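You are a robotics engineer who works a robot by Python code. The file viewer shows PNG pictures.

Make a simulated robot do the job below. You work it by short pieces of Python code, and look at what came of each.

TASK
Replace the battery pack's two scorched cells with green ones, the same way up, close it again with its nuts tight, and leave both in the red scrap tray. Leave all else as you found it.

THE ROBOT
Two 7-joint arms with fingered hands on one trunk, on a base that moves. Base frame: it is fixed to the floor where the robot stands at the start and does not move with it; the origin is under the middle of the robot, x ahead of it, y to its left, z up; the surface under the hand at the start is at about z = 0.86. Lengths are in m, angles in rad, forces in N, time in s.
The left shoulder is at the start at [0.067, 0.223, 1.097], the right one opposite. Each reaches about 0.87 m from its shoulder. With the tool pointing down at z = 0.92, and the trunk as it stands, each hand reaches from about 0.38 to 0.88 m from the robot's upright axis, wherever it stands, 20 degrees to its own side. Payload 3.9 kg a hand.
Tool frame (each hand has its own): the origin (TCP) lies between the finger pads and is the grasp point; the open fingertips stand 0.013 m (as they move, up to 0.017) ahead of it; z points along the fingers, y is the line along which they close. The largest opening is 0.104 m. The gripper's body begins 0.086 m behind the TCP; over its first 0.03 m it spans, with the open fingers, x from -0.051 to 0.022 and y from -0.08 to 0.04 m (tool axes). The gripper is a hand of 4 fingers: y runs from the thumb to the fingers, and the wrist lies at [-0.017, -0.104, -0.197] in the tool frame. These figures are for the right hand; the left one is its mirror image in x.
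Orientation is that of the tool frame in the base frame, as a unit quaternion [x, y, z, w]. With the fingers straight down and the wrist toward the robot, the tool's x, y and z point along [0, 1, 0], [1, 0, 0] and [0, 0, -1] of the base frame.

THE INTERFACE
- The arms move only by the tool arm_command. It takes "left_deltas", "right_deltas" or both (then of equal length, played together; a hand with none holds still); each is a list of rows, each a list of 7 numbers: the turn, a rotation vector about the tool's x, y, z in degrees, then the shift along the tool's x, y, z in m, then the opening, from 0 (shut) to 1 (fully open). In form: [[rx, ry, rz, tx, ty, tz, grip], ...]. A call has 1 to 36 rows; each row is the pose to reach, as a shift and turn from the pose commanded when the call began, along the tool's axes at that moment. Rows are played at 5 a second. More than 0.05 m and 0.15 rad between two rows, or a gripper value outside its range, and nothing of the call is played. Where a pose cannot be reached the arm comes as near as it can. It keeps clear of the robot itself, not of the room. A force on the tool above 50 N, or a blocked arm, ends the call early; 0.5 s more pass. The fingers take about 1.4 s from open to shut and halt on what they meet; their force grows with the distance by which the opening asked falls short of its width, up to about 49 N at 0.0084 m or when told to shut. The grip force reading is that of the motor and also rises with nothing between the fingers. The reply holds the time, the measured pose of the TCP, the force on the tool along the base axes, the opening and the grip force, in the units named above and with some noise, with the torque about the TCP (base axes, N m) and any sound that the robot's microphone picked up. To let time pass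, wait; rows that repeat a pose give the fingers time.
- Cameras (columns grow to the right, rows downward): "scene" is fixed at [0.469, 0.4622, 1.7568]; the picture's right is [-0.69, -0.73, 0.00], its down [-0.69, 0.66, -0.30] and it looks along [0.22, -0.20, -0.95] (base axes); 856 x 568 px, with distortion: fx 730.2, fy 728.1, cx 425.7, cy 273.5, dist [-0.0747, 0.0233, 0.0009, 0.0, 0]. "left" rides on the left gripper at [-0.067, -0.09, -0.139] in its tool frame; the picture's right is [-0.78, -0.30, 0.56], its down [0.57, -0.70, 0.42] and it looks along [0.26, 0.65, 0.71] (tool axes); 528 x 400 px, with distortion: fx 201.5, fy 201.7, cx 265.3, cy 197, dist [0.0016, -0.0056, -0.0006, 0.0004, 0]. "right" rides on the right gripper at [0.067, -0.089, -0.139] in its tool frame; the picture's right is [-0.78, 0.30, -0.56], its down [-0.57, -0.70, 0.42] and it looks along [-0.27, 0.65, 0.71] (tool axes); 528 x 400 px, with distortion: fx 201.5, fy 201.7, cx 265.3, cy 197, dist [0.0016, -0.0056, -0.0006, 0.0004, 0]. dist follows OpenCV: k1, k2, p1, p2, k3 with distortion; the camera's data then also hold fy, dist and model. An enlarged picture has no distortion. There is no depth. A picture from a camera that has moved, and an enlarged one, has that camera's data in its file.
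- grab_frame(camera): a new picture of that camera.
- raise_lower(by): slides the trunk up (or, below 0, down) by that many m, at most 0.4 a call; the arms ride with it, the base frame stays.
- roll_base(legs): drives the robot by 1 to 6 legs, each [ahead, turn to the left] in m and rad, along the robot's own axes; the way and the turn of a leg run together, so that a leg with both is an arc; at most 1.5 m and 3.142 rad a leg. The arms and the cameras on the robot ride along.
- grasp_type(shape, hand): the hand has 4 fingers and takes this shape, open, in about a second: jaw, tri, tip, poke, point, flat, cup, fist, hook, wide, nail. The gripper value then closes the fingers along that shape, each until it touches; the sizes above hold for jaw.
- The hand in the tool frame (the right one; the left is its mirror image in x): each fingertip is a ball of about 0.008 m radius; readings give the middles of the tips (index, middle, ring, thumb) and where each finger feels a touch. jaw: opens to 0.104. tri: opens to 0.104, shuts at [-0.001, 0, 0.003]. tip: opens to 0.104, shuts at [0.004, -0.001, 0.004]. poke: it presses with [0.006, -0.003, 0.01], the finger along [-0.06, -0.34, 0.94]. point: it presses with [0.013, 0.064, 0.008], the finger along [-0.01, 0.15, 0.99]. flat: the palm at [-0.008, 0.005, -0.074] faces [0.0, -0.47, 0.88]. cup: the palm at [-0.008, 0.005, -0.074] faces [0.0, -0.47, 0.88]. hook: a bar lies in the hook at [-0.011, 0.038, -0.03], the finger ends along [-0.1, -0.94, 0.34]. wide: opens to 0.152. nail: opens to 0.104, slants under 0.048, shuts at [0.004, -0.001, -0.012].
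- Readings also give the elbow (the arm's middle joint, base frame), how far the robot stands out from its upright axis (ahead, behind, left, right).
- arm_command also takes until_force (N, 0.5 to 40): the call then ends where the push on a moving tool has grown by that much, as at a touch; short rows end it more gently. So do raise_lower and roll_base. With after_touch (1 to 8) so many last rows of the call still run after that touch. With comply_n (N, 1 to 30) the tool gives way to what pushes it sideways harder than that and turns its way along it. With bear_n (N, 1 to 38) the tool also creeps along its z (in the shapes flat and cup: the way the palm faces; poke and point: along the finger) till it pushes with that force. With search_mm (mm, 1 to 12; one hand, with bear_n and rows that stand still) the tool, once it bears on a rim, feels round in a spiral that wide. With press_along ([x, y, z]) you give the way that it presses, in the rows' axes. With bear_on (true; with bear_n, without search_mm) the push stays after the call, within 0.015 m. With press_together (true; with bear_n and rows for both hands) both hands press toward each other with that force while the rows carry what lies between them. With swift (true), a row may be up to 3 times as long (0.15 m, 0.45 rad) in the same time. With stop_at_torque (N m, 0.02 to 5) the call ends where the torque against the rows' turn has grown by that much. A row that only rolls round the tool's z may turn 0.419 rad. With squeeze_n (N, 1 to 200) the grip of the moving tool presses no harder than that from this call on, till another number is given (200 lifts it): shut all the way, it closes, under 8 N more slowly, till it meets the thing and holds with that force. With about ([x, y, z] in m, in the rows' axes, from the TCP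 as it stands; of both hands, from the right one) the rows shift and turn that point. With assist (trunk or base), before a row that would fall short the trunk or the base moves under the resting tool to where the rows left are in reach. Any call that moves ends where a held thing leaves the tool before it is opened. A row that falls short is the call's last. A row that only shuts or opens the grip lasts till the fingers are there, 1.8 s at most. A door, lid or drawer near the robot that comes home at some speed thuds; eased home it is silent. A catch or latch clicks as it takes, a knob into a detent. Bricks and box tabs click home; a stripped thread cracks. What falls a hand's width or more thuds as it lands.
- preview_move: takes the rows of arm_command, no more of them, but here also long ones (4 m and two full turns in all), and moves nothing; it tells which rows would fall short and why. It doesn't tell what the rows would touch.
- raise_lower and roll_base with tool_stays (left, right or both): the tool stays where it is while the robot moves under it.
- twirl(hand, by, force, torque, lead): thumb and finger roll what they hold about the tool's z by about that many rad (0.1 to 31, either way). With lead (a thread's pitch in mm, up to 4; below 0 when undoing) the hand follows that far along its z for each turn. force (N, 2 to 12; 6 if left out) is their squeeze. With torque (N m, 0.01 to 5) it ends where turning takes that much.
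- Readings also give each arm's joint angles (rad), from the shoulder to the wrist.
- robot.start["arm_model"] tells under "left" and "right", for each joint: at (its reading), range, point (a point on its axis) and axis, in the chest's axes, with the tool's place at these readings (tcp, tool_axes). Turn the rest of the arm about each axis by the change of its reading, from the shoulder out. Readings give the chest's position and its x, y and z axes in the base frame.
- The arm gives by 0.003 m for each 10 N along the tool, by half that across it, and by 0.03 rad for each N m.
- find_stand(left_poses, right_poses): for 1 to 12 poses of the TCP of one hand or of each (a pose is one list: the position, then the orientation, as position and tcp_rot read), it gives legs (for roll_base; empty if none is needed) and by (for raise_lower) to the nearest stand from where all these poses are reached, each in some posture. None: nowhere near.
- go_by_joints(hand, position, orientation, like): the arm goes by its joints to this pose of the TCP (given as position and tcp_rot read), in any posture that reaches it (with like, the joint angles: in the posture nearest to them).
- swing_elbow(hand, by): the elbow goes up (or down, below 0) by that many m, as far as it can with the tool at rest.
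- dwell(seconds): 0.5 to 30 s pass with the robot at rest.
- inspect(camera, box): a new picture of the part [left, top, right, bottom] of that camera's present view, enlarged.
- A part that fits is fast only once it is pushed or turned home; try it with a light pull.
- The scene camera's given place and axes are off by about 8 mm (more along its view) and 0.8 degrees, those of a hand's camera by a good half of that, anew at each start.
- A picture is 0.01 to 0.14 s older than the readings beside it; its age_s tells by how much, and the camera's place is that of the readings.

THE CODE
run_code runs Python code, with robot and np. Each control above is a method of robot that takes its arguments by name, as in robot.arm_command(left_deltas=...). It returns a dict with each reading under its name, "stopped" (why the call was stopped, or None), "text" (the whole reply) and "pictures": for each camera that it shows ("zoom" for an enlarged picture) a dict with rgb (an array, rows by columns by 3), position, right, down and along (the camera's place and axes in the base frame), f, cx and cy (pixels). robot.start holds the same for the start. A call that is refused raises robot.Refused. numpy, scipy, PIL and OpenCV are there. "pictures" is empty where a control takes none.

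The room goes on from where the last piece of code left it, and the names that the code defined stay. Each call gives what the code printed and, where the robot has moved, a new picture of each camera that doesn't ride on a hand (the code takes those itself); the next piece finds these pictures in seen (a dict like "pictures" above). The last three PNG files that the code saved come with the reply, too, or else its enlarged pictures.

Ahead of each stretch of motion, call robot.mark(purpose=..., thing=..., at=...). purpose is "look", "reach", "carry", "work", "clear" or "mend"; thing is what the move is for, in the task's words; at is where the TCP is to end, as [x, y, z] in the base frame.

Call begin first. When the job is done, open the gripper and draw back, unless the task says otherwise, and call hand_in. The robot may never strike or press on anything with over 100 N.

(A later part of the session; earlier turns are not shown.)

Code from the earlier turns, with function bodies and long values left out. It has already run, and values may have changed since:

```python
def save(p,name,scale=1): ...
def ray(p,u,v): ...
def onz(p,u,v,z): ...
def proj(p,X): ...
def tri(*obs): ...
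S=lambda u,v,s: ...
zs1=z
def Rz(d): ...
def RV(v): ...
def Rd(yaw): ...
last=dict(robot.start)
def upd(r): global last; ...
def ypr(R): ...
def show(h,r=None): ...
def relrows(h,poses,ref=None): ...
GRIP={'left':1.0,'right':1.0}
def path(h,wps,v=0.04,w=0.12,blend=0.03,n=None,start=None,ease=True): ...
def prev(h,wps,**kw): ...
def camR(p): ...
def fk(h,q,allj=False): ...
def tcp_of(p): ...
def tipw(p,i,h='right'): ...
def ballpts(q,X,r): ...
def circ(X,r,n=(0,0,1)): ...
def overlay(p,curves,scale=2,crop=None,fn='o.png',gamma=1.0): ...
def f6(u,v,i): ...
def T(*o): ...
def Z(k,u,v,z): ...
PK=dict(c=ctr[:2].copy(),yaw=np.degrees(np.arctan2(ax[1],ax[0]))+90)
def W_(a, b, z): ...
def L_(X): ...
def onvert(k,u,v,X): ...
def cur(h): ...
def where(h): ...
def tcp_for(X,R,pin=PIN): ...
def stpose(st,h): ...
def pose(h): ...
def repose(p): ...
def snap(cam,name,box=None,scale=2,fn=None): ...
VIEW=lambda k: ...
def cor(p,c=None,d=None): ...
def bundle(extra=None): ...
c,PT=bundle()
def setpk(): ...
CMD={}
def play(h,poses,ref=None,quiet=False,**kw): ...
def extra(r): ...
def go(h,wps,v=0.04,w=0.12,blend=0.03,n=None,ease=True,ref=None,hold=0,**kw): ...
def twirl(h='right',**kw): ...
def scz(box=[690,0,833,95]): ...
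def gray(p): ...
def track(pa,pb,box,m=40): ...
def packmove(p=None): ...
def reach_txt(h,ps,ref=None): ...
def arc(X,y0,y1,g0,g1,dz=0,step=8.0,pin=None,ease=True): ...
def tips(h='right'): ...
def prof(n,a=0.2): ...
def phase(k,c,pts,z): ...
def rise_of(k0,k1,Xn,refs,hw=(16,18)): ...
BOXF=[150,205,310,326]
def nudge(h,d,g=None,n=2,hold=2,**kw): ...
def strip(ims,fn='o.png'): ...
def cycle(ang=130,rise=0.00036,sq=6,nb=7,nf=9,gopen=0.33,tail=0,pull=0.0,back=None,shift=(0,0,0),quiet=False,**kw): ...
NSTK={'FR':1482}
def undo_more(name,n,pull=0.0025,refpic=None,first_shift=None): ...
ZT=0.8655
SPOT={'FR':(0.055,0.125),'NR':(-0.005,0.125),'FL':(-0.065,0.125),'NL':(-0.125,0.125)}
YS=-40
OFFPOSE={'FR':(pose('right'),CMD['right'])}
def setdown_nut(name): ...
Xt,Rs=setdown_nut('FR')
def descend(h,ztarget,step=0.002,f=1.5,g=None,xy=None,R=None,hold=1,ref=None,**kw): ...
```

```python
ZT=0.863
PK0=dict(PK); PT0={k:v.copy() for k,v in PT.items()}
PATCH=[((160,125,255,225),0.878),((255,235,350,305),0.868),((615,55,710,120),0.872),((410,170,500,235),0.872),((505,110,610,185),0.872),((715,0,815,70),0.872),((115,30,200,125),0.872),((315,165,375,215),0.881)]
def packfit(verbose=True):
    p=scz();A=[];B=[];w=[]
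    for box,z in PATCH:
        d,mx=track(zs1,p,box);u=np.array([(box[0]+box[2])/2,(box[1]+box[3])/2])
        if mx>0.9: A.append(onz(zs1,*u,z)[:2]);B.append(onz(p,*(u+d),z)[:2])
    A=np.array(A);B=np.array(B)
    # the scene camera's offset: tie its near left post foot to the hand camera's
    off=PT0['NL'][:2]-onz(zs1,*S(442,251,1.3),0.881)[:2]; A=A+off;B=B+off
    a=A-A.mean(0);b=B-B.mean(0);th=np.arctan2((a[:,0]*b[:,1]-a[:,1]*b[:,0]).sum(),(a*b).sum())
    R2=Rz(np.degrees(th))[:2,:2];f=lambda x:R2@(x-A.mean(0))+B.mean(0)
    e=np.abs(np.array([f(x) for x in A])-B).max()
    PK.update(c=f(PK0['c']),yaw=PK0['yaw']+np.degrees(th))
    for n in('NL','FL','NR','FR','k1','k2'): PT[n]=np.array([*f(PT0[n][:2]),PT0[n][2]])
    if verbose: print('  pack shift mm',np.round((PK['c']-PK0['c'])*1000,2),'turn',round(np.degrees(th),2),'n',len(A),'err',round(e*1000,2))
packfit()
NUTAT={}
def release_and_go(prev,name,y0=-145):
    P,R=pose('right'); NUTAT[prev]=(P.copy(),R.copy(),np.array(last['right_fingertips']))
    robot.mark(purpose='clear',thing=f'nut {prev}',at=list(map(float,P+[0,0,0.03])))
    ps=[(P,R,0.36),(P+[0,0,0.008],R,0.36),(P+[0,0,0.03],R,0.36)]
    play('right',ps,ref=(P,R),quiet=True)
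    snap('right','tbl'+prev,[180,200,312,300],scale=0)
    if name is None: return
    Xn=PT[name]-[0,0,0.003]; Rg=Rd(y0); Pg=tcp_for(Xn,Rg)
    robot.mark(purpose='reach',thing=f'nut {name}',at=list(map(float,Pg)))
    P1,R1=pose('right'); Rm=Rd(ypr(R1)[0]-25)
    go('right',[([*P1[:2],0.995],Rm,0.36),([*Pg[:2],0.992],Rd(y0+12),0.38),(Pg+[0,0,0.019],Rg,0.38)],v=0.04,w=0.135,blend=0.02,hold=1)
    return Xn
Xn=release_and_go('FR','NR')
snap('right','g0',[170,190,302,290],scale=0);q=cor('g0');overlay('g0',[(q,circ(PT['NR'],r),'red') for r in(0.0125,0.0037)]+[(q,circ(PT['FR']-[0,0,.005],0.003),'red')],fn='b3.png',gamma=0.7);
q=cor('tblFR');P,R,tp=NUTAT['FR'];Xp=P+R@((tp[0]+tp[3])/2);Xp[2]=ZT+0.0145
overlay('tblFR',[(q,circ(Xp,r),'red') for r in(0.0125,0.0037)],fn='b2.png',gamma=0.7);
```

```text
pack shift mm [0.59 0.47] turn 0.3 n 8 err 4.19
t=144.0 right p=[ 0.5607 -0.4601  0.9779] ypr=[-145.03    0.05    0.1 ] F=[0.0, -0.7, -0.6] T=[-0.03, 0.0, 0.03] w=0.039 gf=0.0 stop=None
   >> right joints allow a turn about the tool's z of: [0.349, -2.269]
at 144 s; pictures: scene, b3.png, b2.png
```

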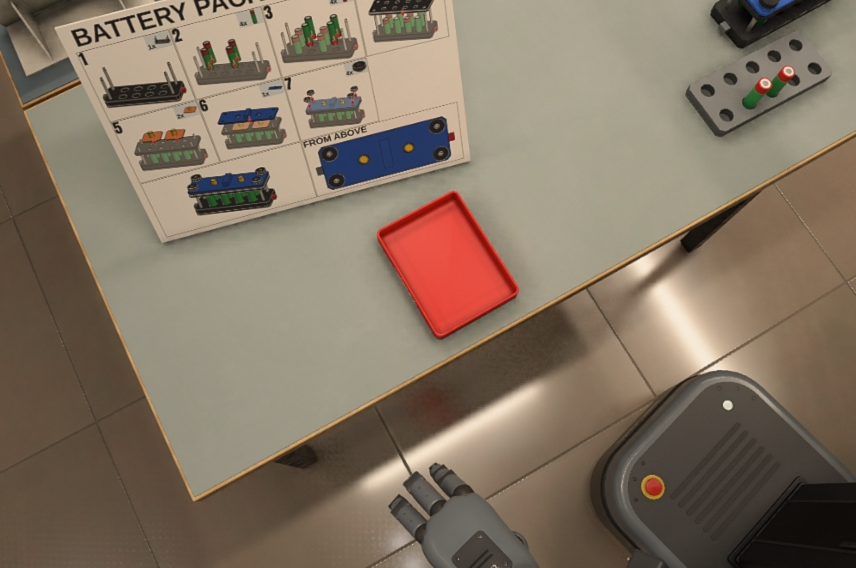

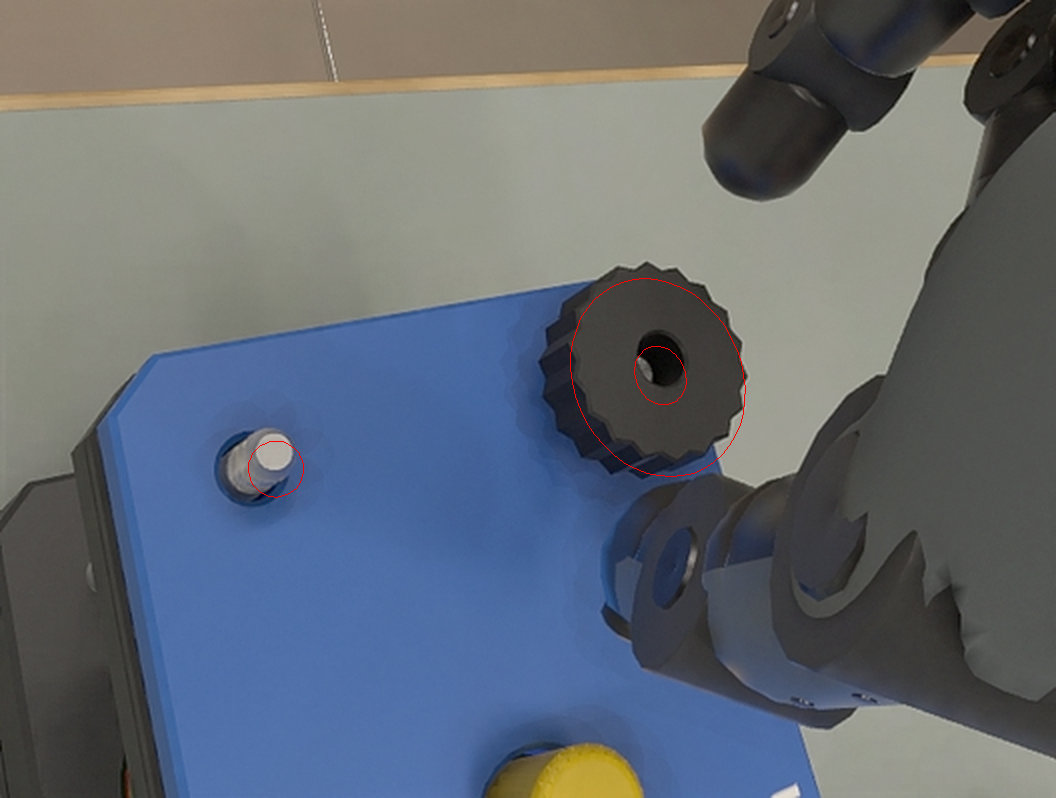

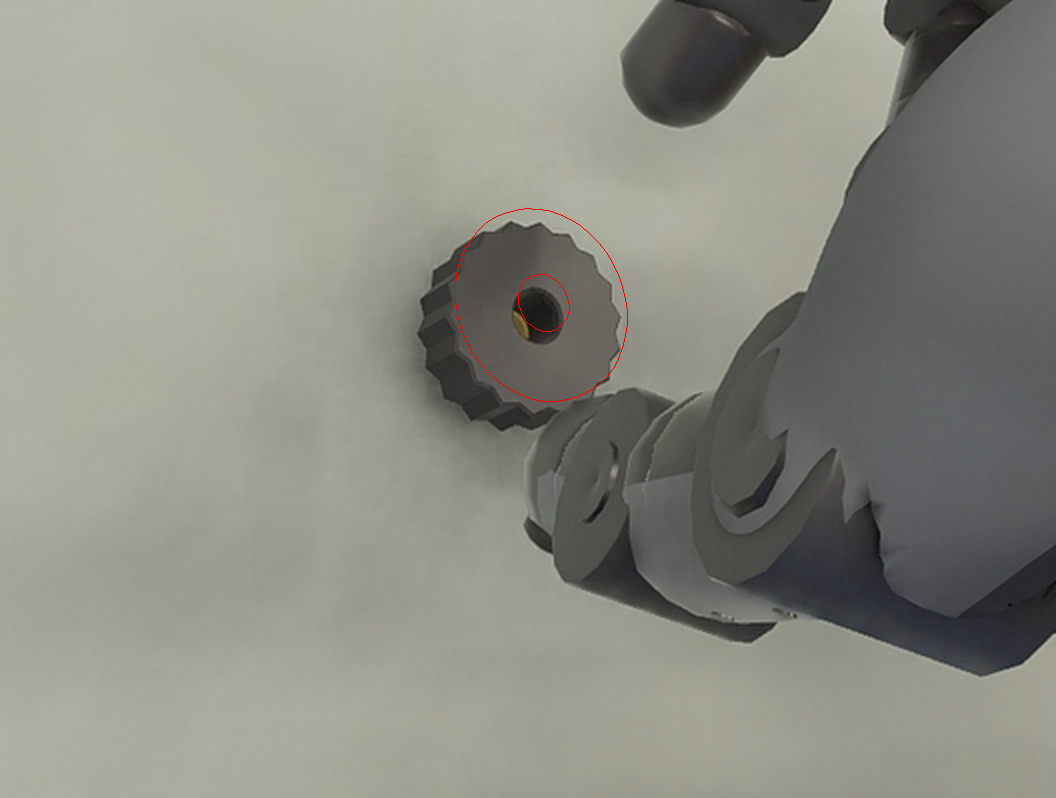

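```python
def packfit(verbose=True):
    p=scz();A=[];B=[]
    for box,z in PATCH:
        d,mx=track(zs1,p,box,m=36);u=np.array([(box[0]+box[2])/2,(box[1]+box[3])/2])
        if mx>0.9: A.append(onz(zs1,*u,z)[:2]);B.append(onz(p,*(u+d),z)[:2])
    off=PT0['NL'][:2]-onz(zs1,*S(442,251,1.3),0.881)[:2]; A=np.array(A)+off;B=np.array(B)+off
    while True:
        a=A-A.mean(0);b=B-B.mean(0);th=np.arctan2((a[:,0]*b[:,1]-a[:,1]*b[:,0]).sum(),(a*b).sum())
        R2=Rz(np.degrees(th))[:2,:2];f=lambda x:R2@(x-A.mean(0))+B.mean(0)
        e=np.linalg.norm(np.array([f(x) for x in A])-B,axis=1)
        if e.max()<0.0004 or len(A)<=3:break
        k=e.argmax();A=np.delete(A,k,0);B=np.delete(B,k,0)
    PK.update(c=f(PK0['c']),yaw=PK0['yaw']+np.degrees(th))
    for n in('NL','FL','NR','FR','k1','k2'): PT[n]=np.array([*f(PT0[n][:2]),PT0[n][2]])
    if verbose: print('  pack shift mm',np.round((PK['c']-PK0['c'])*1000,2),'turn',round(np.degrees(th),2),'n',len(A),'err',round(e.max()*1000,2))
packfit()
TBL={'FR':Z('tblFR',539,315,ZT+0.0145)}
Xv=Z('g0',660,357,0.9586); print(Xv,PT['NR'],Z('g0',273,451,0.9537),PT['FR'])
def first_stroke(name,Xv,y0=-145,ang=130,sq=9):
    Xn=np.array([Xv[0],Xv[1],0.9586-0.003]); Rg=Rd(y0); Pg=tcp_for(Xn,Rg)
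    go('right',[(Pg+[0,0,0.008],Rg,0.36),(Pg,Rg,0.30)],n=4,blend=0.004,quiet=True)
    robot.mark(purpose='work',thing=f'nut {name}',at=list(map(float,Pg+[0,0,0.005])))
    play('right',[(Pg,Rg,0.0)]*3,ref=CMD['right'],squeeze_n=sq); tips()
    snap('right','s0'+name,[218,200,306,266],scale=0)
    ps=arc(Xn,y0,y0+ang,0,0,dz=0.0004)
    r=play('right',ps+[ps[-1]]*2,ref=CMD['right'],stop_at_torque=0.3); tips()
    snap('right','s1'+name,[218,200,306,266],scale=0)
    strip([overlay(k+name,[],scale=2,crop=(130,60,400,320),fn=None,gamma=0.6) for k in('s0','s1')]); NSTK[name]=ang
    packfit()
first_stroke('NR',(Xv+PT['NR'])/2)
```

```text
pack shift mm [ 0.57 -0.16] turn 0.44 n 7 err 0.15
[ 0.5617 -0.4646  0.9586] [ 0.5629 -0.4633  0.9585] [ 0.6089 -0.4747  0.9537] [ 0.6095 -0.4735  0.9586]
t=147.2 right p=[ 0.5602 -0.4603  0.9595] ypr=[-145.03    0.05    0.1 ] F=[0.0, -0.5, -0.3] T=[0.02, 0.0, 0.0] w=0.019 gf=9.3 stop=None
   >> left_mean force: [0.0, 0.18, -0.05] | right_mean force: [0.21, -0.03, -0.09] | right_touch: [[0.0066, 0.0125, 0.0037], -, -, [0.0014, -0.0111, 0.0028]] | right joints allow a turn about the tool's z of: [0.524, -2.269]
   tips [0.0084 0.0178 0.0039] [-0.0015 -0.0172  0.0027] dist 0.0364 mid [0.0034 0.0003 0.0033] touch [[0.0066, 0.0125, 0.0037], None, None, [0.0014, -0.0111, 0.0028]]
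t=151.7 right p=[ 0.5622 -0.4665  0.9592] ypr=[-14.95  -0.09  -0.07] F=[-0.8, 0.4, -1.0] T=[-0.01, -0.01, -0.06] w=0.0177 gf=8.4 stop=None
   >> left_mean force: [0.49, 0.35, -0.36] | right_mean force: [-0.95, -0.2, -0.11] | right_touch: [[0.0071, 0.0121, 0.0029], -, -, [0.0011, -0.0113, 0.0027]] | right joints allow a turn about the tool's z of: [2.793, 0.0]
   tips [0.0081 0.0165 0.0037] [-0.0015 -0.0172  0.0027] dist 0.0351 mid [ 0.0033 -0.0003  0.0032] touch [[0.0071, 0.0121, 0.0029], None, None, [0.0011, -0.0113, 0.0027]]
  pack shift mm [ 0.74 -0.19] turn 0.57 n 7 err 0.21
at 152 s; pictures: scene, o.png
```

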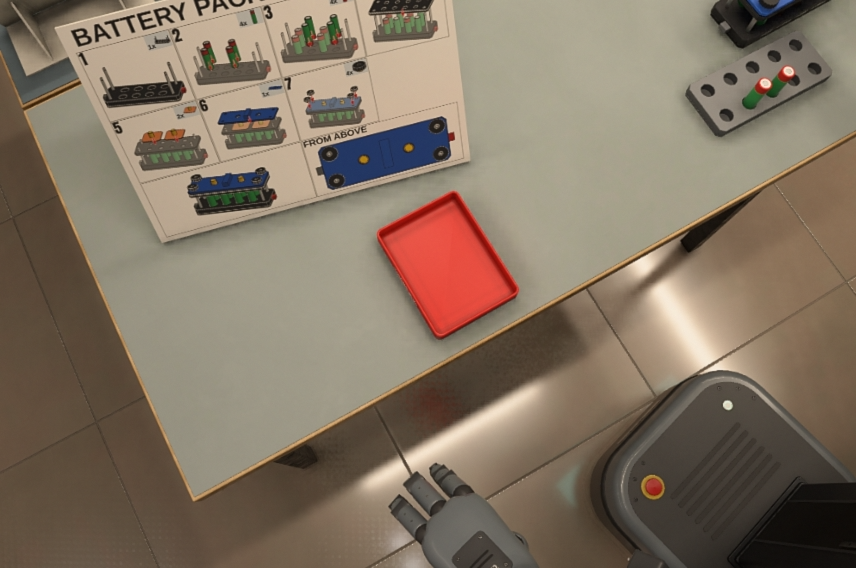

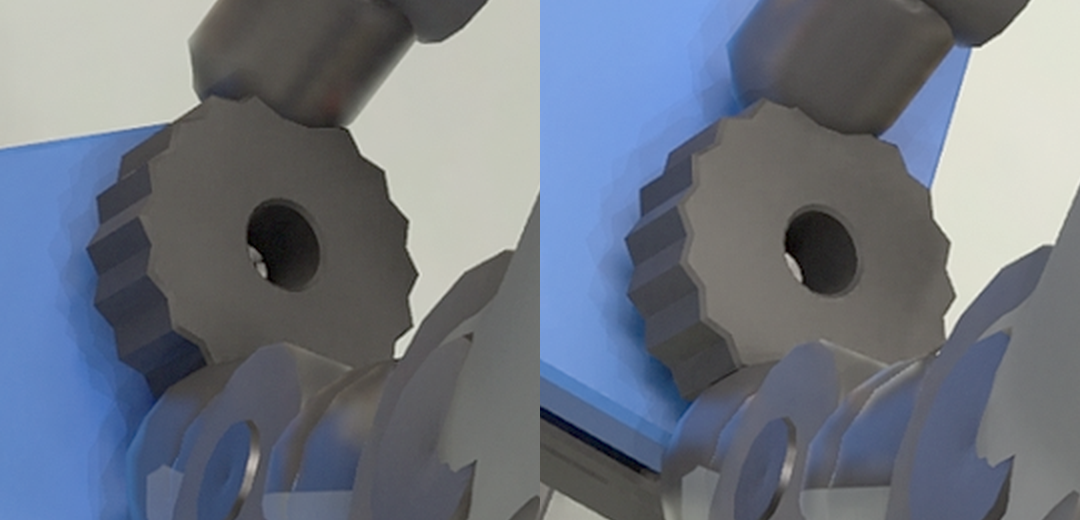

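```python
def undo_plain(name,n):
    for i in range(n):
        F=np.array(last.get('right_mean force') or last['right_ft_force']); sh=np.array([F[0],F[1],0])*0.00025
        sh=np.clip(sh,-0.0008,0.0008)
        if np.linalg.norm(F[:2])<1.2: sh*=0
        r=cycle(shift=sh,quiet=True,nb=6,nf=8); NSTK[name]+=130
        if r['stopped']: break
def prof(n,a=0.15):
    s=np.arange(1,n+1)/n; vm=1/(1-a)
    return np.where(s<a,vm*s*s/(2*a),np.where(s>1-a,1-vm*(1-s)**2/(2*a),vm*(s-a/2)))
print(np.diff(np.r_[0,prof(7)])*130,np.diff(np.r_[0,prof(8)])*130)
def undo_plain(name,n):
    for i in range(n):
        F=np.array(last.get('right_mean force') or last['right_ft_force']); sh=np.array([F[0],F[1],0])*0.00025
        sh=np.clip(sh,-0.0008,0.0008)
        if np.linalg.norm(F[:2])<1.5: sh*=0
        r=cycle(shift=sh,quiet=True,nb=7,nf=8); NSTK[name]+=130
        if r['stopped']: break
undo_plain('NR',3); tips()
snap('right','s2NR',[218,200,306,266],scale=0)
strip([overlay(k+'NR',[],scale=2,crop=(130,60,400,320),fn=None,gamma=0.6) for k in('s1','s2')]); packfit()
```

```text
[10.4042 21.8227 21.8487 21.8487 21.8487 21.8227 10.4042] [ 7.9657 18.799  19.1176 19.1176 19.1176 19.1176 18.799   7.9657]
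t=158.0 right p=[ 0.5617 -0.4668  0.9605] ypr=[-14.95  -0.25  -0.05] F=[-0.4, -2.6, 0.7] T=[-0.02, 0.01, -0.06] w=0.0189 gf=6.3 stop=None
t=163.8 right p=[ 0.5619 -0.4668  0.961 ] ypr=[-15.11  -0.27  -0.21] F=[1.7, -1.9, 0.9] T=[0.0, -0.05, -0.04] w=0.0231 gf=6.1 stop=None
t=169.5 right p=[ 0.5616 -0.4661  0.9618] ypr=[-14.7    0.12  -0.34] F=[-0.2, 0.1, 1.5] T=[-0.02, 0.01, 0.0] w=0.0222 gf=6.1 stop=None
   tips [0.0081 0.0165 0.0037] [-0.0003 -0.0183  0.0028] dist 0.0358 mid [ 0.0039 -0.0009  0.0033] touch [[0.0071, 0.0121, 0.0036], None, None, [-0.0008, -0.0124, 0.0025]]
  pack shift mm [0.59 0.04] turn 0.5 n 7 err 0.22
at 169 s; pictures: scene, o.png
```

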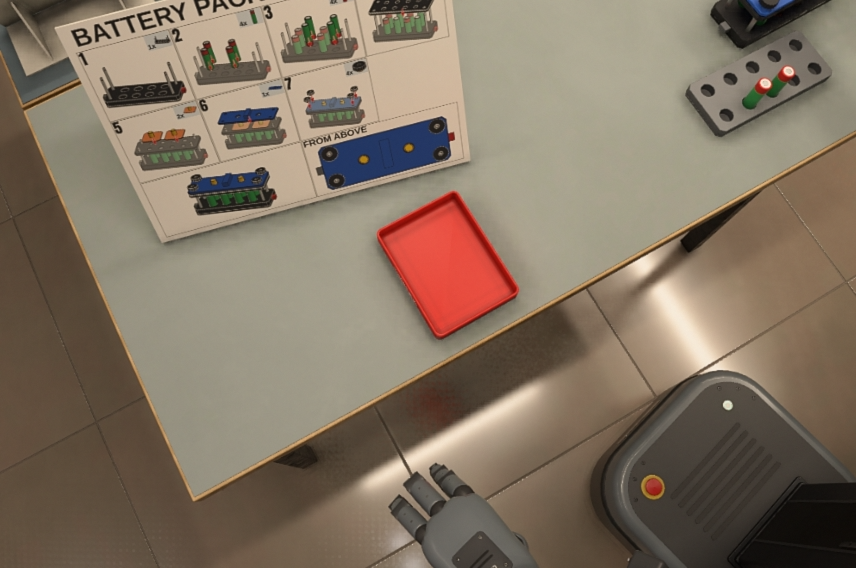

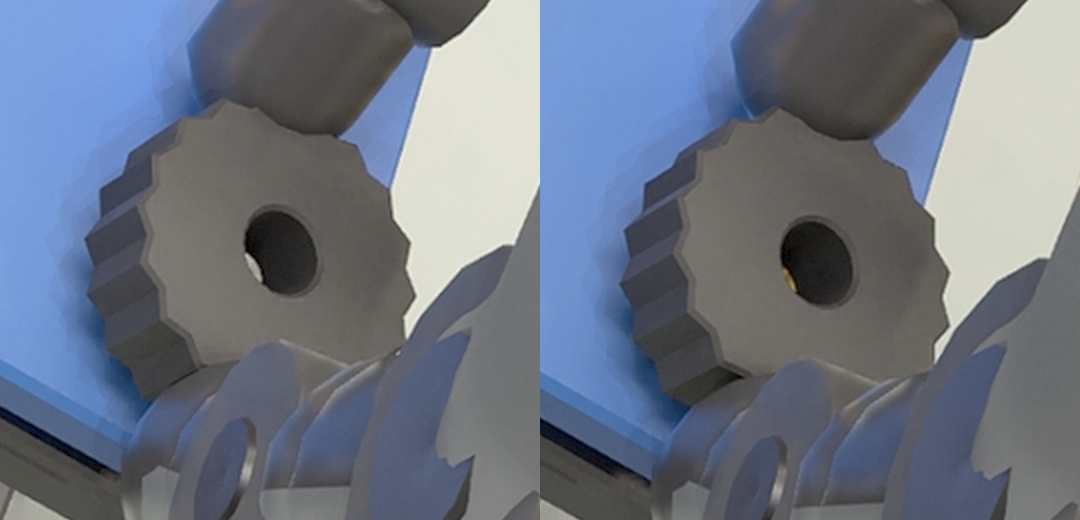

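```python
def undo_plain(name,n):
    for i in range(n):
        F=np.array(last.get('right_mean force') or last['right_ft_force']); sh=np.array([F[0],F[1],0])*0.00025
        sh=np.clip(sh,-0.0008,0.0008)
        if np.linalg.norm(F[:2])<1.5: sh*=0
        dz=max(0.9588,0.9575+NSTK[name]/360*0.001)-last['right_position'][2]
        rise=float(np.clip(0.00036+0.4*dz,-0.0005,0.0008))
        r=cycle(shift=sh,rise=rise,quiet=True,nb=7,nf=8); NSTK[name]+=130
        if r['stopped']: break
def undo_end(name,n=4,pull=0.0025):
    for i in range(n):
        r=cycle(shift=(0,0,-pull if i else 0),pull=pull,tail=3,nb=7,nf=8); NSTK[name]+=130
        F=r.get('right_mean force')
        if r['stopped'] or F is None: return False
        if F[2]>-1.0: print('free at',NSTK[name]); return True
    return False
undo_plain('NR',9); ok=undo_end('NR'); print(ok); packfit()
snap('right','h0',BOXF,scale=0);q=cor('h0');overlay('h0',[(q,circ(PT['NR']+[0,0,dz],0.0037),c) for dz,c in((0.005,'red'),(0.0075,'lime'))],fn='b3.png',gamma=0.7);
```

```text
t=175.8 right p=[ 0.5621 -0.4667  0.9605] ypr=[-14.95   0.02   0.16] F=[0.1, -0.5, 0.3] T=[-0.01, -0.04, -0.04] w=0.0234 gf=6.2 stop=None
t=182.3 right p=[ 0.5624 -0.4671  0.9606] ypr=[-15.27  -0.09  -0.07] F=[-3.1, 2.0, 0.1] T=[-0.03, 0.03, -0.03] w=0.0224 gf=5.8 stop=None
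t=188.2 right p=[ 0.5624 -0.467   0.9606] ypr=[-14.95  -0.02  -0.16] F=[-1.1, 0.6, 0.1] T=[0.01, 0.0, -0.05] w=0.02 gf=3.0 stop=None
t=194.6 right p=[ 0.562  -0.4675  0.9594] ypr=[-14.95  -0.07   0.09] F=[1.4, -0.5, 0.1] T=[0.01, 0.0, 0.0] w=0.019 gf=5.6 stop=None
t=200.4 right p=[ 0.5628 -0.466   0.9618] ypr=[-14.86  -0.11  -0.23] F=[-1.0, 1.3, 1.1] T=[0.0, 0.0, -0.02] w=0.0205 gf=6.5 stop=None
t=206.4 right p=[ 0.5618 -0.4683  0.9614] ypr=[-15.11   0.02   0.16] F=[0.3, -0.6, -0.4] T=[-0.01, 0.0, -0.01] w=0.0195 gf=6.0 stop=None
t=212.6 right p=[ 0.562  -0.467   0.9618] ypr=[-14.95  -0.02  -0.16] F=[1.1, 0.8, 0.1] T=[-0.02, 0.0, -0.07] w=0.0194 gf=6.3 stop=None
t=218.1 right p=[ 0.5629 -0.4654  0.9617] ypr=[-14.95   0.09   0.07] F=[1.3, 1.0, 0.8] T=[0.04, -0.01, 0.02] w=0.0248 gf=5.8 stop=None
t=224.3 right p=[ 0.5629 -0.467   0.9612] ypr=[-14.95  -0.02  -0.16] F=[-0.1, -1.9, -0.5] T=[-0.01, 0.03, -0.01] w=0.0234 gf=3.8 stop=None
t=230.9 right p=[ 0.563  -0.4676  0.9643] ypr=[-14.95  -0.11  -0.23] F=[1.2, 0.9, 0.0] T=[0.0, -0.03, 0.02] w=0.0196 gf=6.0 stop=None
   mean [0.11, 0.39, 0.08]   tips [0.0081 0.0172 0.0047] [-0.0006 -0.0183  0.0033] dist 0.0366 mid [ 0.0037 -0.0006  0.004 ] touch [[0.0068, 0.0116, 0.0034], None, None, [-0.0004, -0.012, 0.0029]]
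free at 1820
True
  pack shift mm [ 0.67 -0.09] turn 0.57 n 7 err 0.08
at 231 s; pictures: scene, b3.png
```

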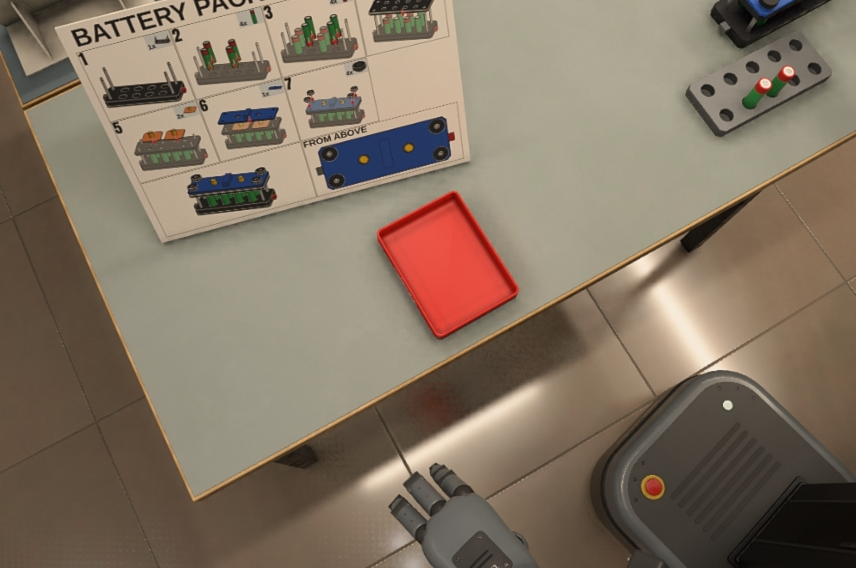

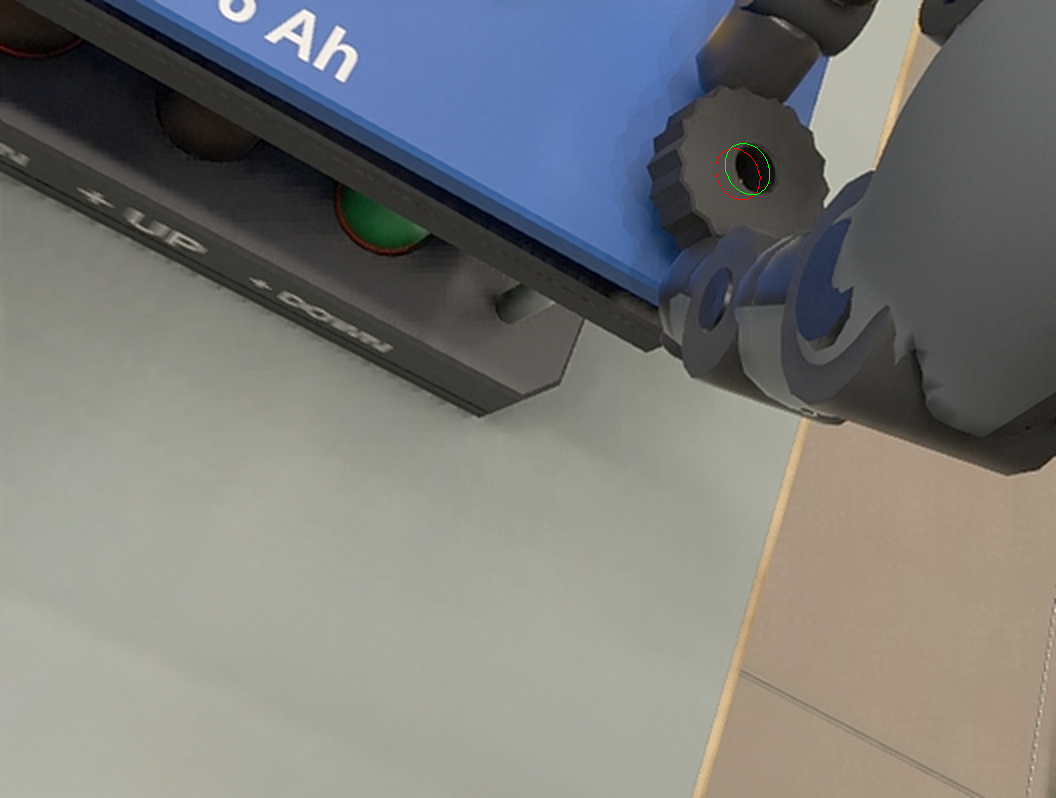

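```python
def put_nut(name):
    OFFPOSE[name]=(pose('right'),CMD['right'])
    Rs=Rd(YS); Xt=tcp_for(W_(*SPOT[name],ZT+0.009),Rs)
    robot.mark(purpose='carry',thing=f'nut {name}',at=list(map(float,Xt)))
    P,R=CMD['right']; up=P+[0,0,0.016]
    ps=path('right',[(up,R,0.0)],n=3,start=(P,R),ease=False)
    ps+=path('right',[(up+[0,0,0.02],R,0),([*Xt[:2],up[2]+0.016],Rs,0),(Xt+[0,0,0.008],Rs,0.0)],v=0.035,blend=0.02,start=(up,R))
    r=play('right',ps,ref=(P,R),quiet=True); show('right'); tips()
    if r['stopped'] or r['right_gripper_width']<0.012: return False
    r=descend('right',0.873,step=0.0017,hold=2,quiet=True); show('right'); tips()
    return True
def look_nut(name,prev):
    snap('right','g'+name,[170,190,302,290],scale=0);q=cor('g'+name);overlay('g'+name,[(q,circ(PT[name],r),'red') for r in(0.0125,0.0037)],fn='b3.png',gamma=0.7);
    q=cor('tbl'+prev);P,R,tp=NUTAT[prev];Xp=P+R@((tp[0]+tp[3])/2);Xp[2]=ZT+0.0145
    overlay('tbl'+prev,[(q,circ(Xp,r),'red') for r in(0.0125,0.0037)],fn='b2.png',gamma=0.7);
if put_nut('NR'):
    packfit(); release_and_go('NR','FL',y0=-135); look_nut('FL','NR')
```

```text
t=234.2 right p=[ 0.7256 -0.4132  0.8819] ypr=[-39.84  -0.06  -0.15] F=[-0.2, 0.7, 0.5] T=[0.0, -0.02, 0.01] w=0.02 gf=6.5 stop=None
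   tips [0.0081 0.0172 0.0047] [-0.0003 -0.0177  0.0037] dist 0.0359 mid [ 0.0039 -0.0003  0.0042] touch [[0.0067, 0.0118, 0.0042], None, None, [0.001, -0.0113, 0.0032]]
t=235.9 right p=[ 0.7242 -0.4139  0.8749] ypr=[-39.84  -0.01  -0.26] F=[-0.3, -0.6, 0.0] T=[0.0, 0.02, 0.01] w=0.02 gf=5.9 stop=None
   tips [0.0081 0.0172 0.0047] [-0.0003 -0.0177  0.0037] dist 0.0359 mid [ 0.0039 -0.0003  0.0042] touch [[0.0066, 0.0119, 0.0041], None, None, [0.0008, -0.0121, 0.0031]]
  pack shift mm [ 0.7  -0.08] turn 0.58 n 7 err 0.13
t=241.5 right p=[ 0.6402 -0.3166  0.9782] ypr=[-135.18    0.38   -0.28] F=[0.0, 0.5, 0.2] T=[0.01, 0.01, 0.02] w=0.0379 gf=0.0 stop=None
   >> right joints allow a turn about the tool's z of: [0.0, -2.443]
at 242 s; pictures: scene, b3.png, b2.png
```

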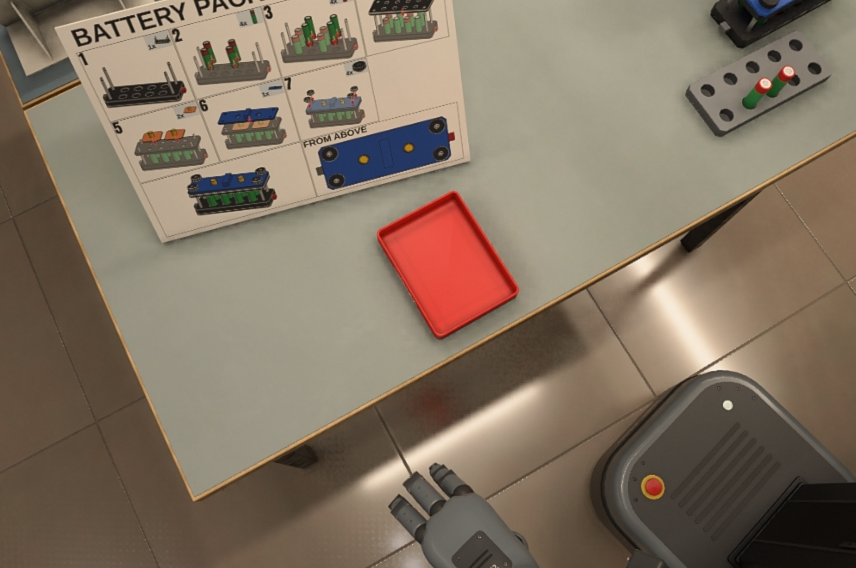

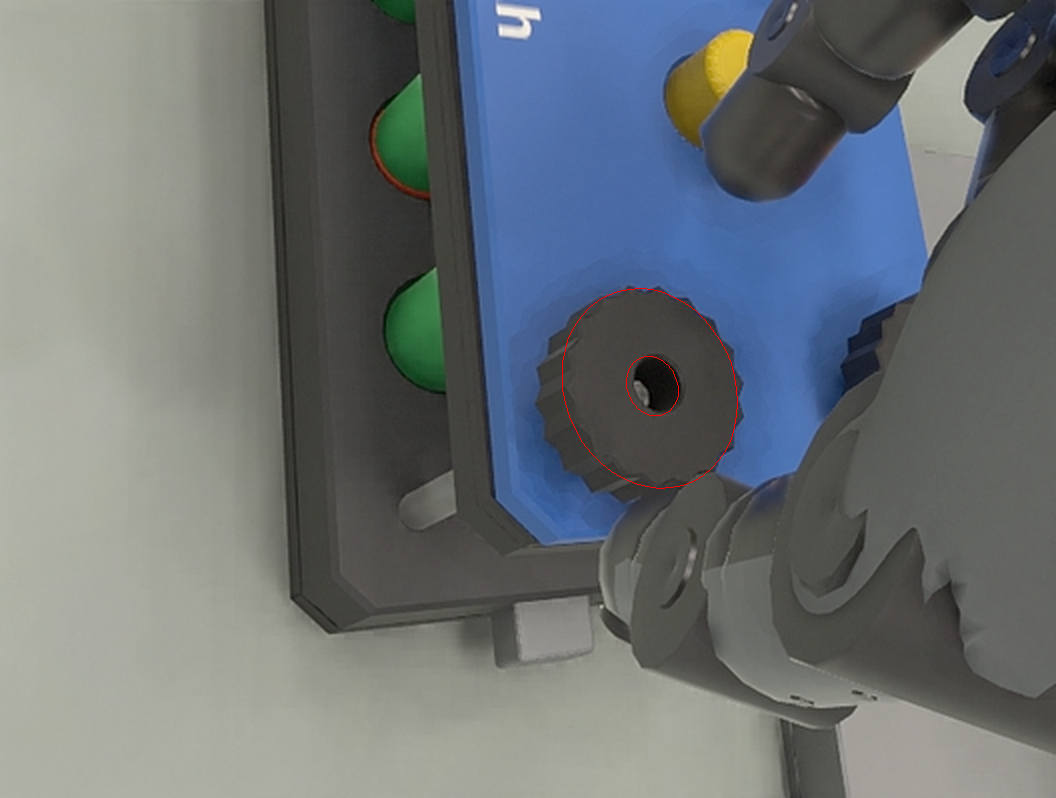

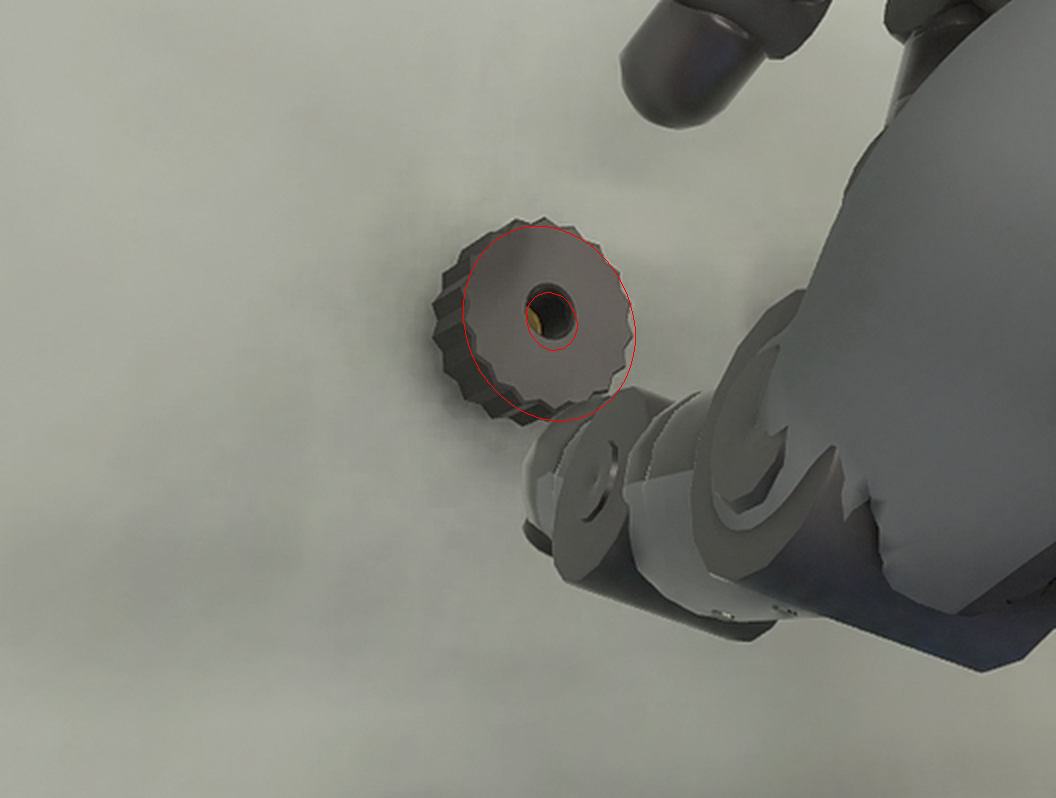

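```python
TBL['NR']=Z('tblNR',550,311,ZT+0.0145)
Xv=Z('gFL',657,384,0.9586); print(Xv,PT['FL'])
first_stroke('FL',(Xv+PT['FL'])/2,y0=-135)
if not last['stopped']:
    undo_plain('FL',3); tips()
    snap('right','s2FL',[218,200,306,266],scale=0)
    strip([overlay(k+'FL',[],scale=2,crop=(130,60,400,320),fn=None,gamma=0.6) for k in('s0','s1','s2')]); packfit()
```

```text
[ 0.6435 -0.3177  0.9586] [ 0.6442 -0.3176  0.9586]
t=245.3 right p=[ 0.6428 -0.3144  0.9591] ypr=[-135.28   -0.06    0.15] F=[1.3, -3.9, 0.6] T=[-0.04, 0.0, -0.01] w=0.0184 gf=9.0 stop=None
   >> left_mean force: [-0.11, -0.2, -0.13] | right_mean force: [0.2, -0.79, 0.07] | right_touch: [[0.0074, 0.0123, 0.0043], -, -, [0.001, -0.0111, 0.0033]] | right joints allow a turn about the tool's z of: [0.0, -2.443]
   tips [0.0078 0.0169 0.0032] [ 0.0006 -0.0166  0.0033] dist 0.0343 mid [0.0042 0.0001 0.0033] touch [[0.0074, 0.0123, 0.0043], None, None, [0.001, -0.0111, 0.0033]]
t=249.7 right p=[ 0.644  -0.3208  0.9614] ypr=[-4.94 -0.09 -0.24] F=[-1.1, -3.0, 0.1] T=[-0.04, 0.01, -0.05] w=0.018 gf=8.8 stop=None
   >> left_mean force: [-0.17, 0.03, -0.41] | right_mean force: [-0.83, -2.94, 0.66] | right_touch: [[0.007, 0.0111, 0.0037], -, -, [0.0005, -0.0124, 0.0029]] | right joints allow a turn about the tool's z of: [2.269, -0.175]
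   tips [0.0081 0.0156 0.0047] [-0.0001 -0.018   0.0029] dist 0.0346 mid [ 0.004  -0.0012  0.0038] touch [[0.007, 0.0111, 0.0037], None, None, [0.0005, -0.0124, 0.0029]]
  pack shift mm [ 0.71 -0.08] turn 0.6 n 7 err 0.08
t=255.8 right p=[ 0.643  -0.3212  0.9592] ypr=[-4.78 -0.26 -0.39] F=[-2.5, 1.6, 0.4] T=[-0.01, 0.04, -0.05] w=0.0224 gf=5.8 stop=None
t=262.0 right p=[ 0.643  -0.3207  0.9606] ypr=[-5.11 -0.01 -0.32] F=[1.2, -1.2, 0.2] T=[0.02, 0.01, -0.03] w=0.0194 gf=6.0 stop=None
t=268.5 right p=[ 0.6435 -0.3222  0.9592] ypr=[-4.78 -0.17 -0.16] F=[-0.6, -1.3, 0.0] T=[0.02, 0.02, -0.02] w=0.0235 gf=6.5 stop=None
   tips [0.0081 0.0184 0.0039] [-0.0001 -0.0179  0.0023] dist 0.0372 mid [0.004  0.0003 0.0031] touch [[0.0076, 0.0121, 0.0039], None, None, [0.0, -0.0108, 0.0031]]
  pack shift mm [ 0.71 -0.07] turn 0.6 n 7 err 0.09
at 269 s; pictures: scene, o.png
```

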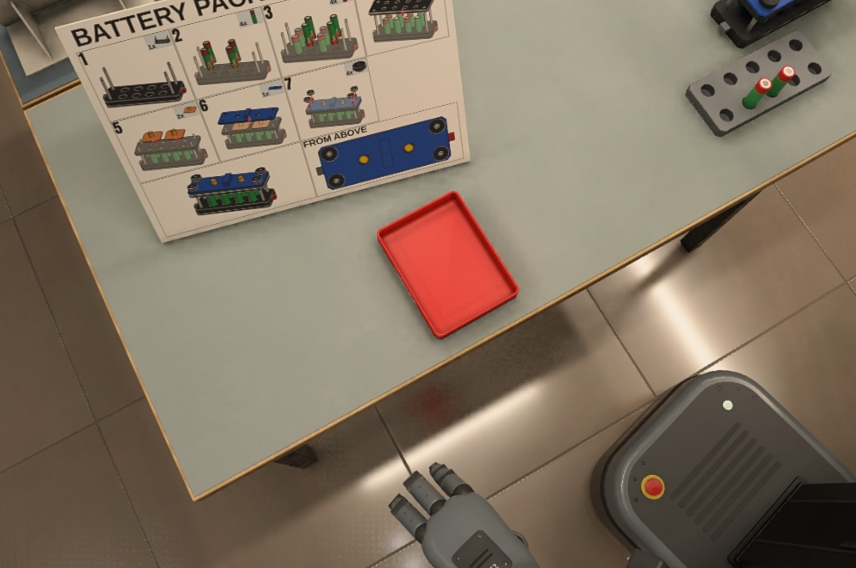

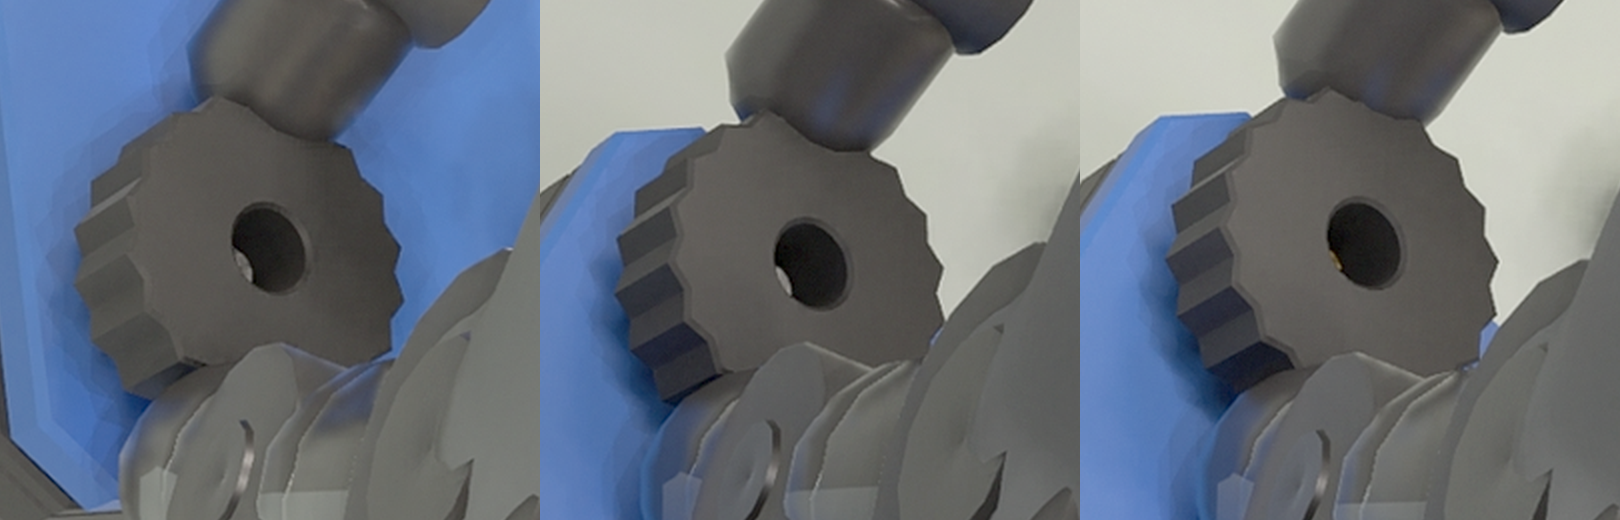

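```python
undo_plain('FL',9); ok=undo_end('FL'); print(ok); packfit()
snap('right','h0',BOXF,scale=0);q=cor('h0');overlay('h0',[(q,circ(PT['FL']+[0,0,dz],0.0037),c) for dz,c in((0.005,'red'),(0.0075,'lime'))],fn='b3.png',gamma=0.7);
```

```text
t=274.4 right p=[ 0.6446 -0.3213  0.96  ] ypr=[-4.78 -0.09 -0.24] F=[0.6, -1.6, 0.8] T=[0.0, -0.04, -0.02] w=0.0207 gf=6.1 stop=None
t=280.5 right p=[ 0.6445 -0.3215  0.9596] ypr=[-4.78 -0.33 -0.15] F=[0.6, -0.9, -0.6] T=[-0.02, -0.02, -0.04] w=0.0227 gf=6.2 stop=None
t=286.3 right p=[ 0.6444 -0.3218  0.9605] ypr=[-4.78 -0.18 -0.32] F=[0.1, -2.3, 0.7] T=[-0.03, -0.01, -0.04] w=0.023 gf=5.8 stop=None
t=292.8 right p=[ 0.6437 -0.3209  0.9614] ypr=[-5.11 -0.09 -0.24] F=[-0.6, 2.3, -0.3] T=[0.01, 0.02, -0.02] w=0.0219 gf=5.7 stop=None
t=299.0 right p=[ 0.6442 -0.3209  0.9612] ypr=[-4.78 -0.49 -0.14] F=[-0.3, 0.5, -0.4] T=[0.0, 0.0, 0.0] w=0.0175 gf=5.8 stop=None
t=304.9 right p=[ 0.6446 -0.3195  0.9592] ypr=[-4.62 -0.25 -0.23] F=[-1.0, 3.0, 0.2] T=[0.03, -0.01, -0.07] w=0.019 gf=5.6 stop=None
t=311.1 right p=[ 0.6451 -0.3221  0.9606] ypr=[-4.94 -0.24  0.09] F=[0.0, -2.3, 0.8] T=[0.0, -0.05, -0.04] w=0.0235 gf=5.6 stop=None
t=316.9 right p=[ 0.6443 -0.3229  0.9623] ypr=[-4.78 -0.25 -0.23] F=[1.0, -2.7, 0.2] T=[-0.03, 0.0, 0.02] w=0.0234 gf=5.9 stop=None
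t=323.1 right p=[ 0.6445 -0.3227  0.9628] ypr=[-4.94 -0.18 -0.32] F=[-0.2, -0.2, 1.6] T=[0.0, -0.04, -0.03] w=0.0217 gf=6.0 stop=None
t=329.9 right p=[ 0.6451 -0.3218  0.9638] ypr=[-5.03 -0.25 -0.23] F=[0.3, -0.1, -2.5] T=[-0.04, -0.05, -0.01] w=0.0239 gf=6.1 stop=None
   mean [1.27, 0.13, -2.65]   tips [0.008  0.0167 0.0048] [ 0.0001 -0.0194  0.0023] dist 0.037 mid [ 0.004  -0.0014  0.0035] touch [[0.0082, 0.0111, 0.0037], None, None, [-0.0002, -0.0124, 0.0025]]
t=336.5 right p=[ 0.644  -0.323   0.9652] ypr=[-4.94 -0.01 -0.16] F=[0.1, -1.1, 0.5] T=[-0.01, 0.0, -0.01] w=0.024 gf=5.7 stop=None
   mean [-0.26, 0.14, 0.13]   tips [0.008  0.0167 0.0048] [ 0.0001 -0.0194  0.0023] dist 0.037 mid [ 0.004  -0.0014  0.0035] touch [[0.0084, 0.012, 0.0038], None, None, [-0.0007, -0.0127, 0.0023]]
free at 1950
True
  pack shift mm [ 0.94 -0.09] turn 0.45 n 7 err 0.36
at 337 s; pictures: scene, b3.png
```

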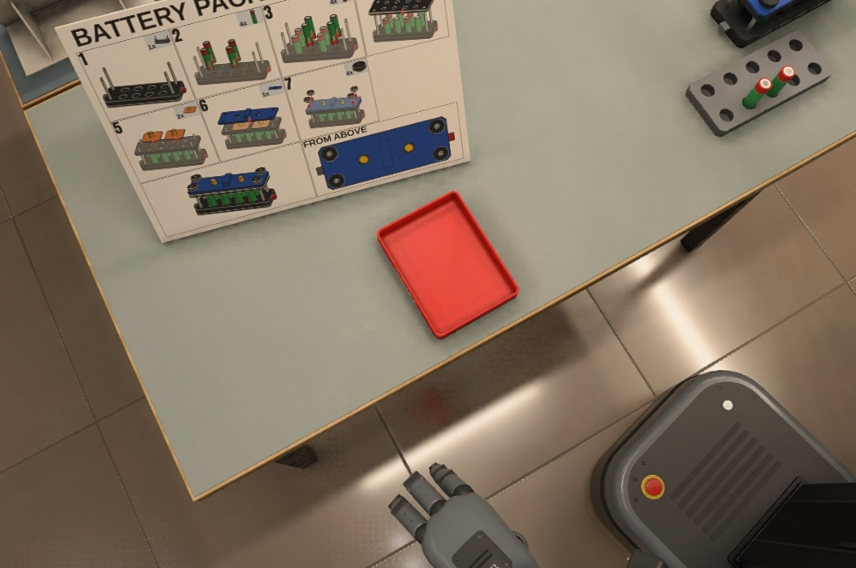

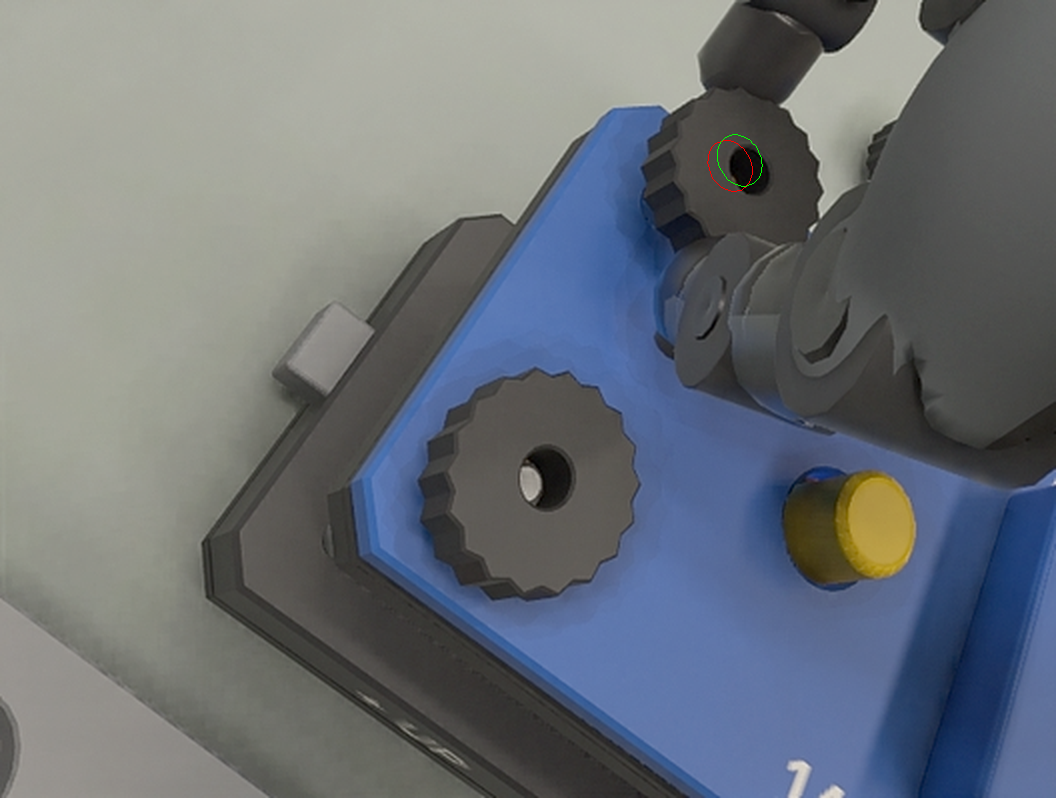

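```python
if put_nut('FL'):
    packfit(); release_and_go('FL','NL',y0=-140); look_nut('NL','FL')
```

```text
t=340.0 right p=[ 0.7405 -0.3573  0.8846] ypr=[-39.84  -0.06  -0.15] F=[-0.8, 0.4, -0.4] T=[0.0, -0.01, 0.02] w=0.024 gf=6.4 stop=None
   tips [0.008  0.0167 0.0048] [ 0.0001 -0.0194  0.0023] dist 0.037 mid [ 0.004  -0.0014  0.0035] touch [[0.0078, 0.0122, 0.0039], None, None, [-0.0003, -0.0119, 0.0023]]
t=342.6 right p=[ 0.739  -0.3591  0.8744] ypr=[-39.84  -0.1   -0.05] F=[0.7, 1.1, 0.4] T=[-0.02, -0.01, -0.01] w=0.0241 gf=6.3 stop=stopped in row 9 (right hand): the force on the tool changed by as much as was asked; the commanded pose now lies on the row's line, as far along as the tool got
   tips [0.008  0.0167 0.0048] [ 0.0001 -0.0194  0.0023] dist 0.037 mid [ 0.004  -0.0014  0.0035] touch [[0.0083, 0.0103, 0.0046], None, None, [-0.0002, -0.0127, 0.0019]]
  pack shift mm [ 0.93 -0.08] turn 0.44 n 7 err 0.38
t=348.2 right p=[ 0.5963 -0.3047  0.9774] ypr=[-139.9    -0.01    0.26] F=[0.1, 0.4, 0.5] T=[-0.01, -0.02, 0.0] w=0.0396 gf=0.0 stop=None
   >> right joints allow a turn about the tool's z of: [0.524, -2.618]
at 348 s; pictures: scene, b3.png, b2.png
```

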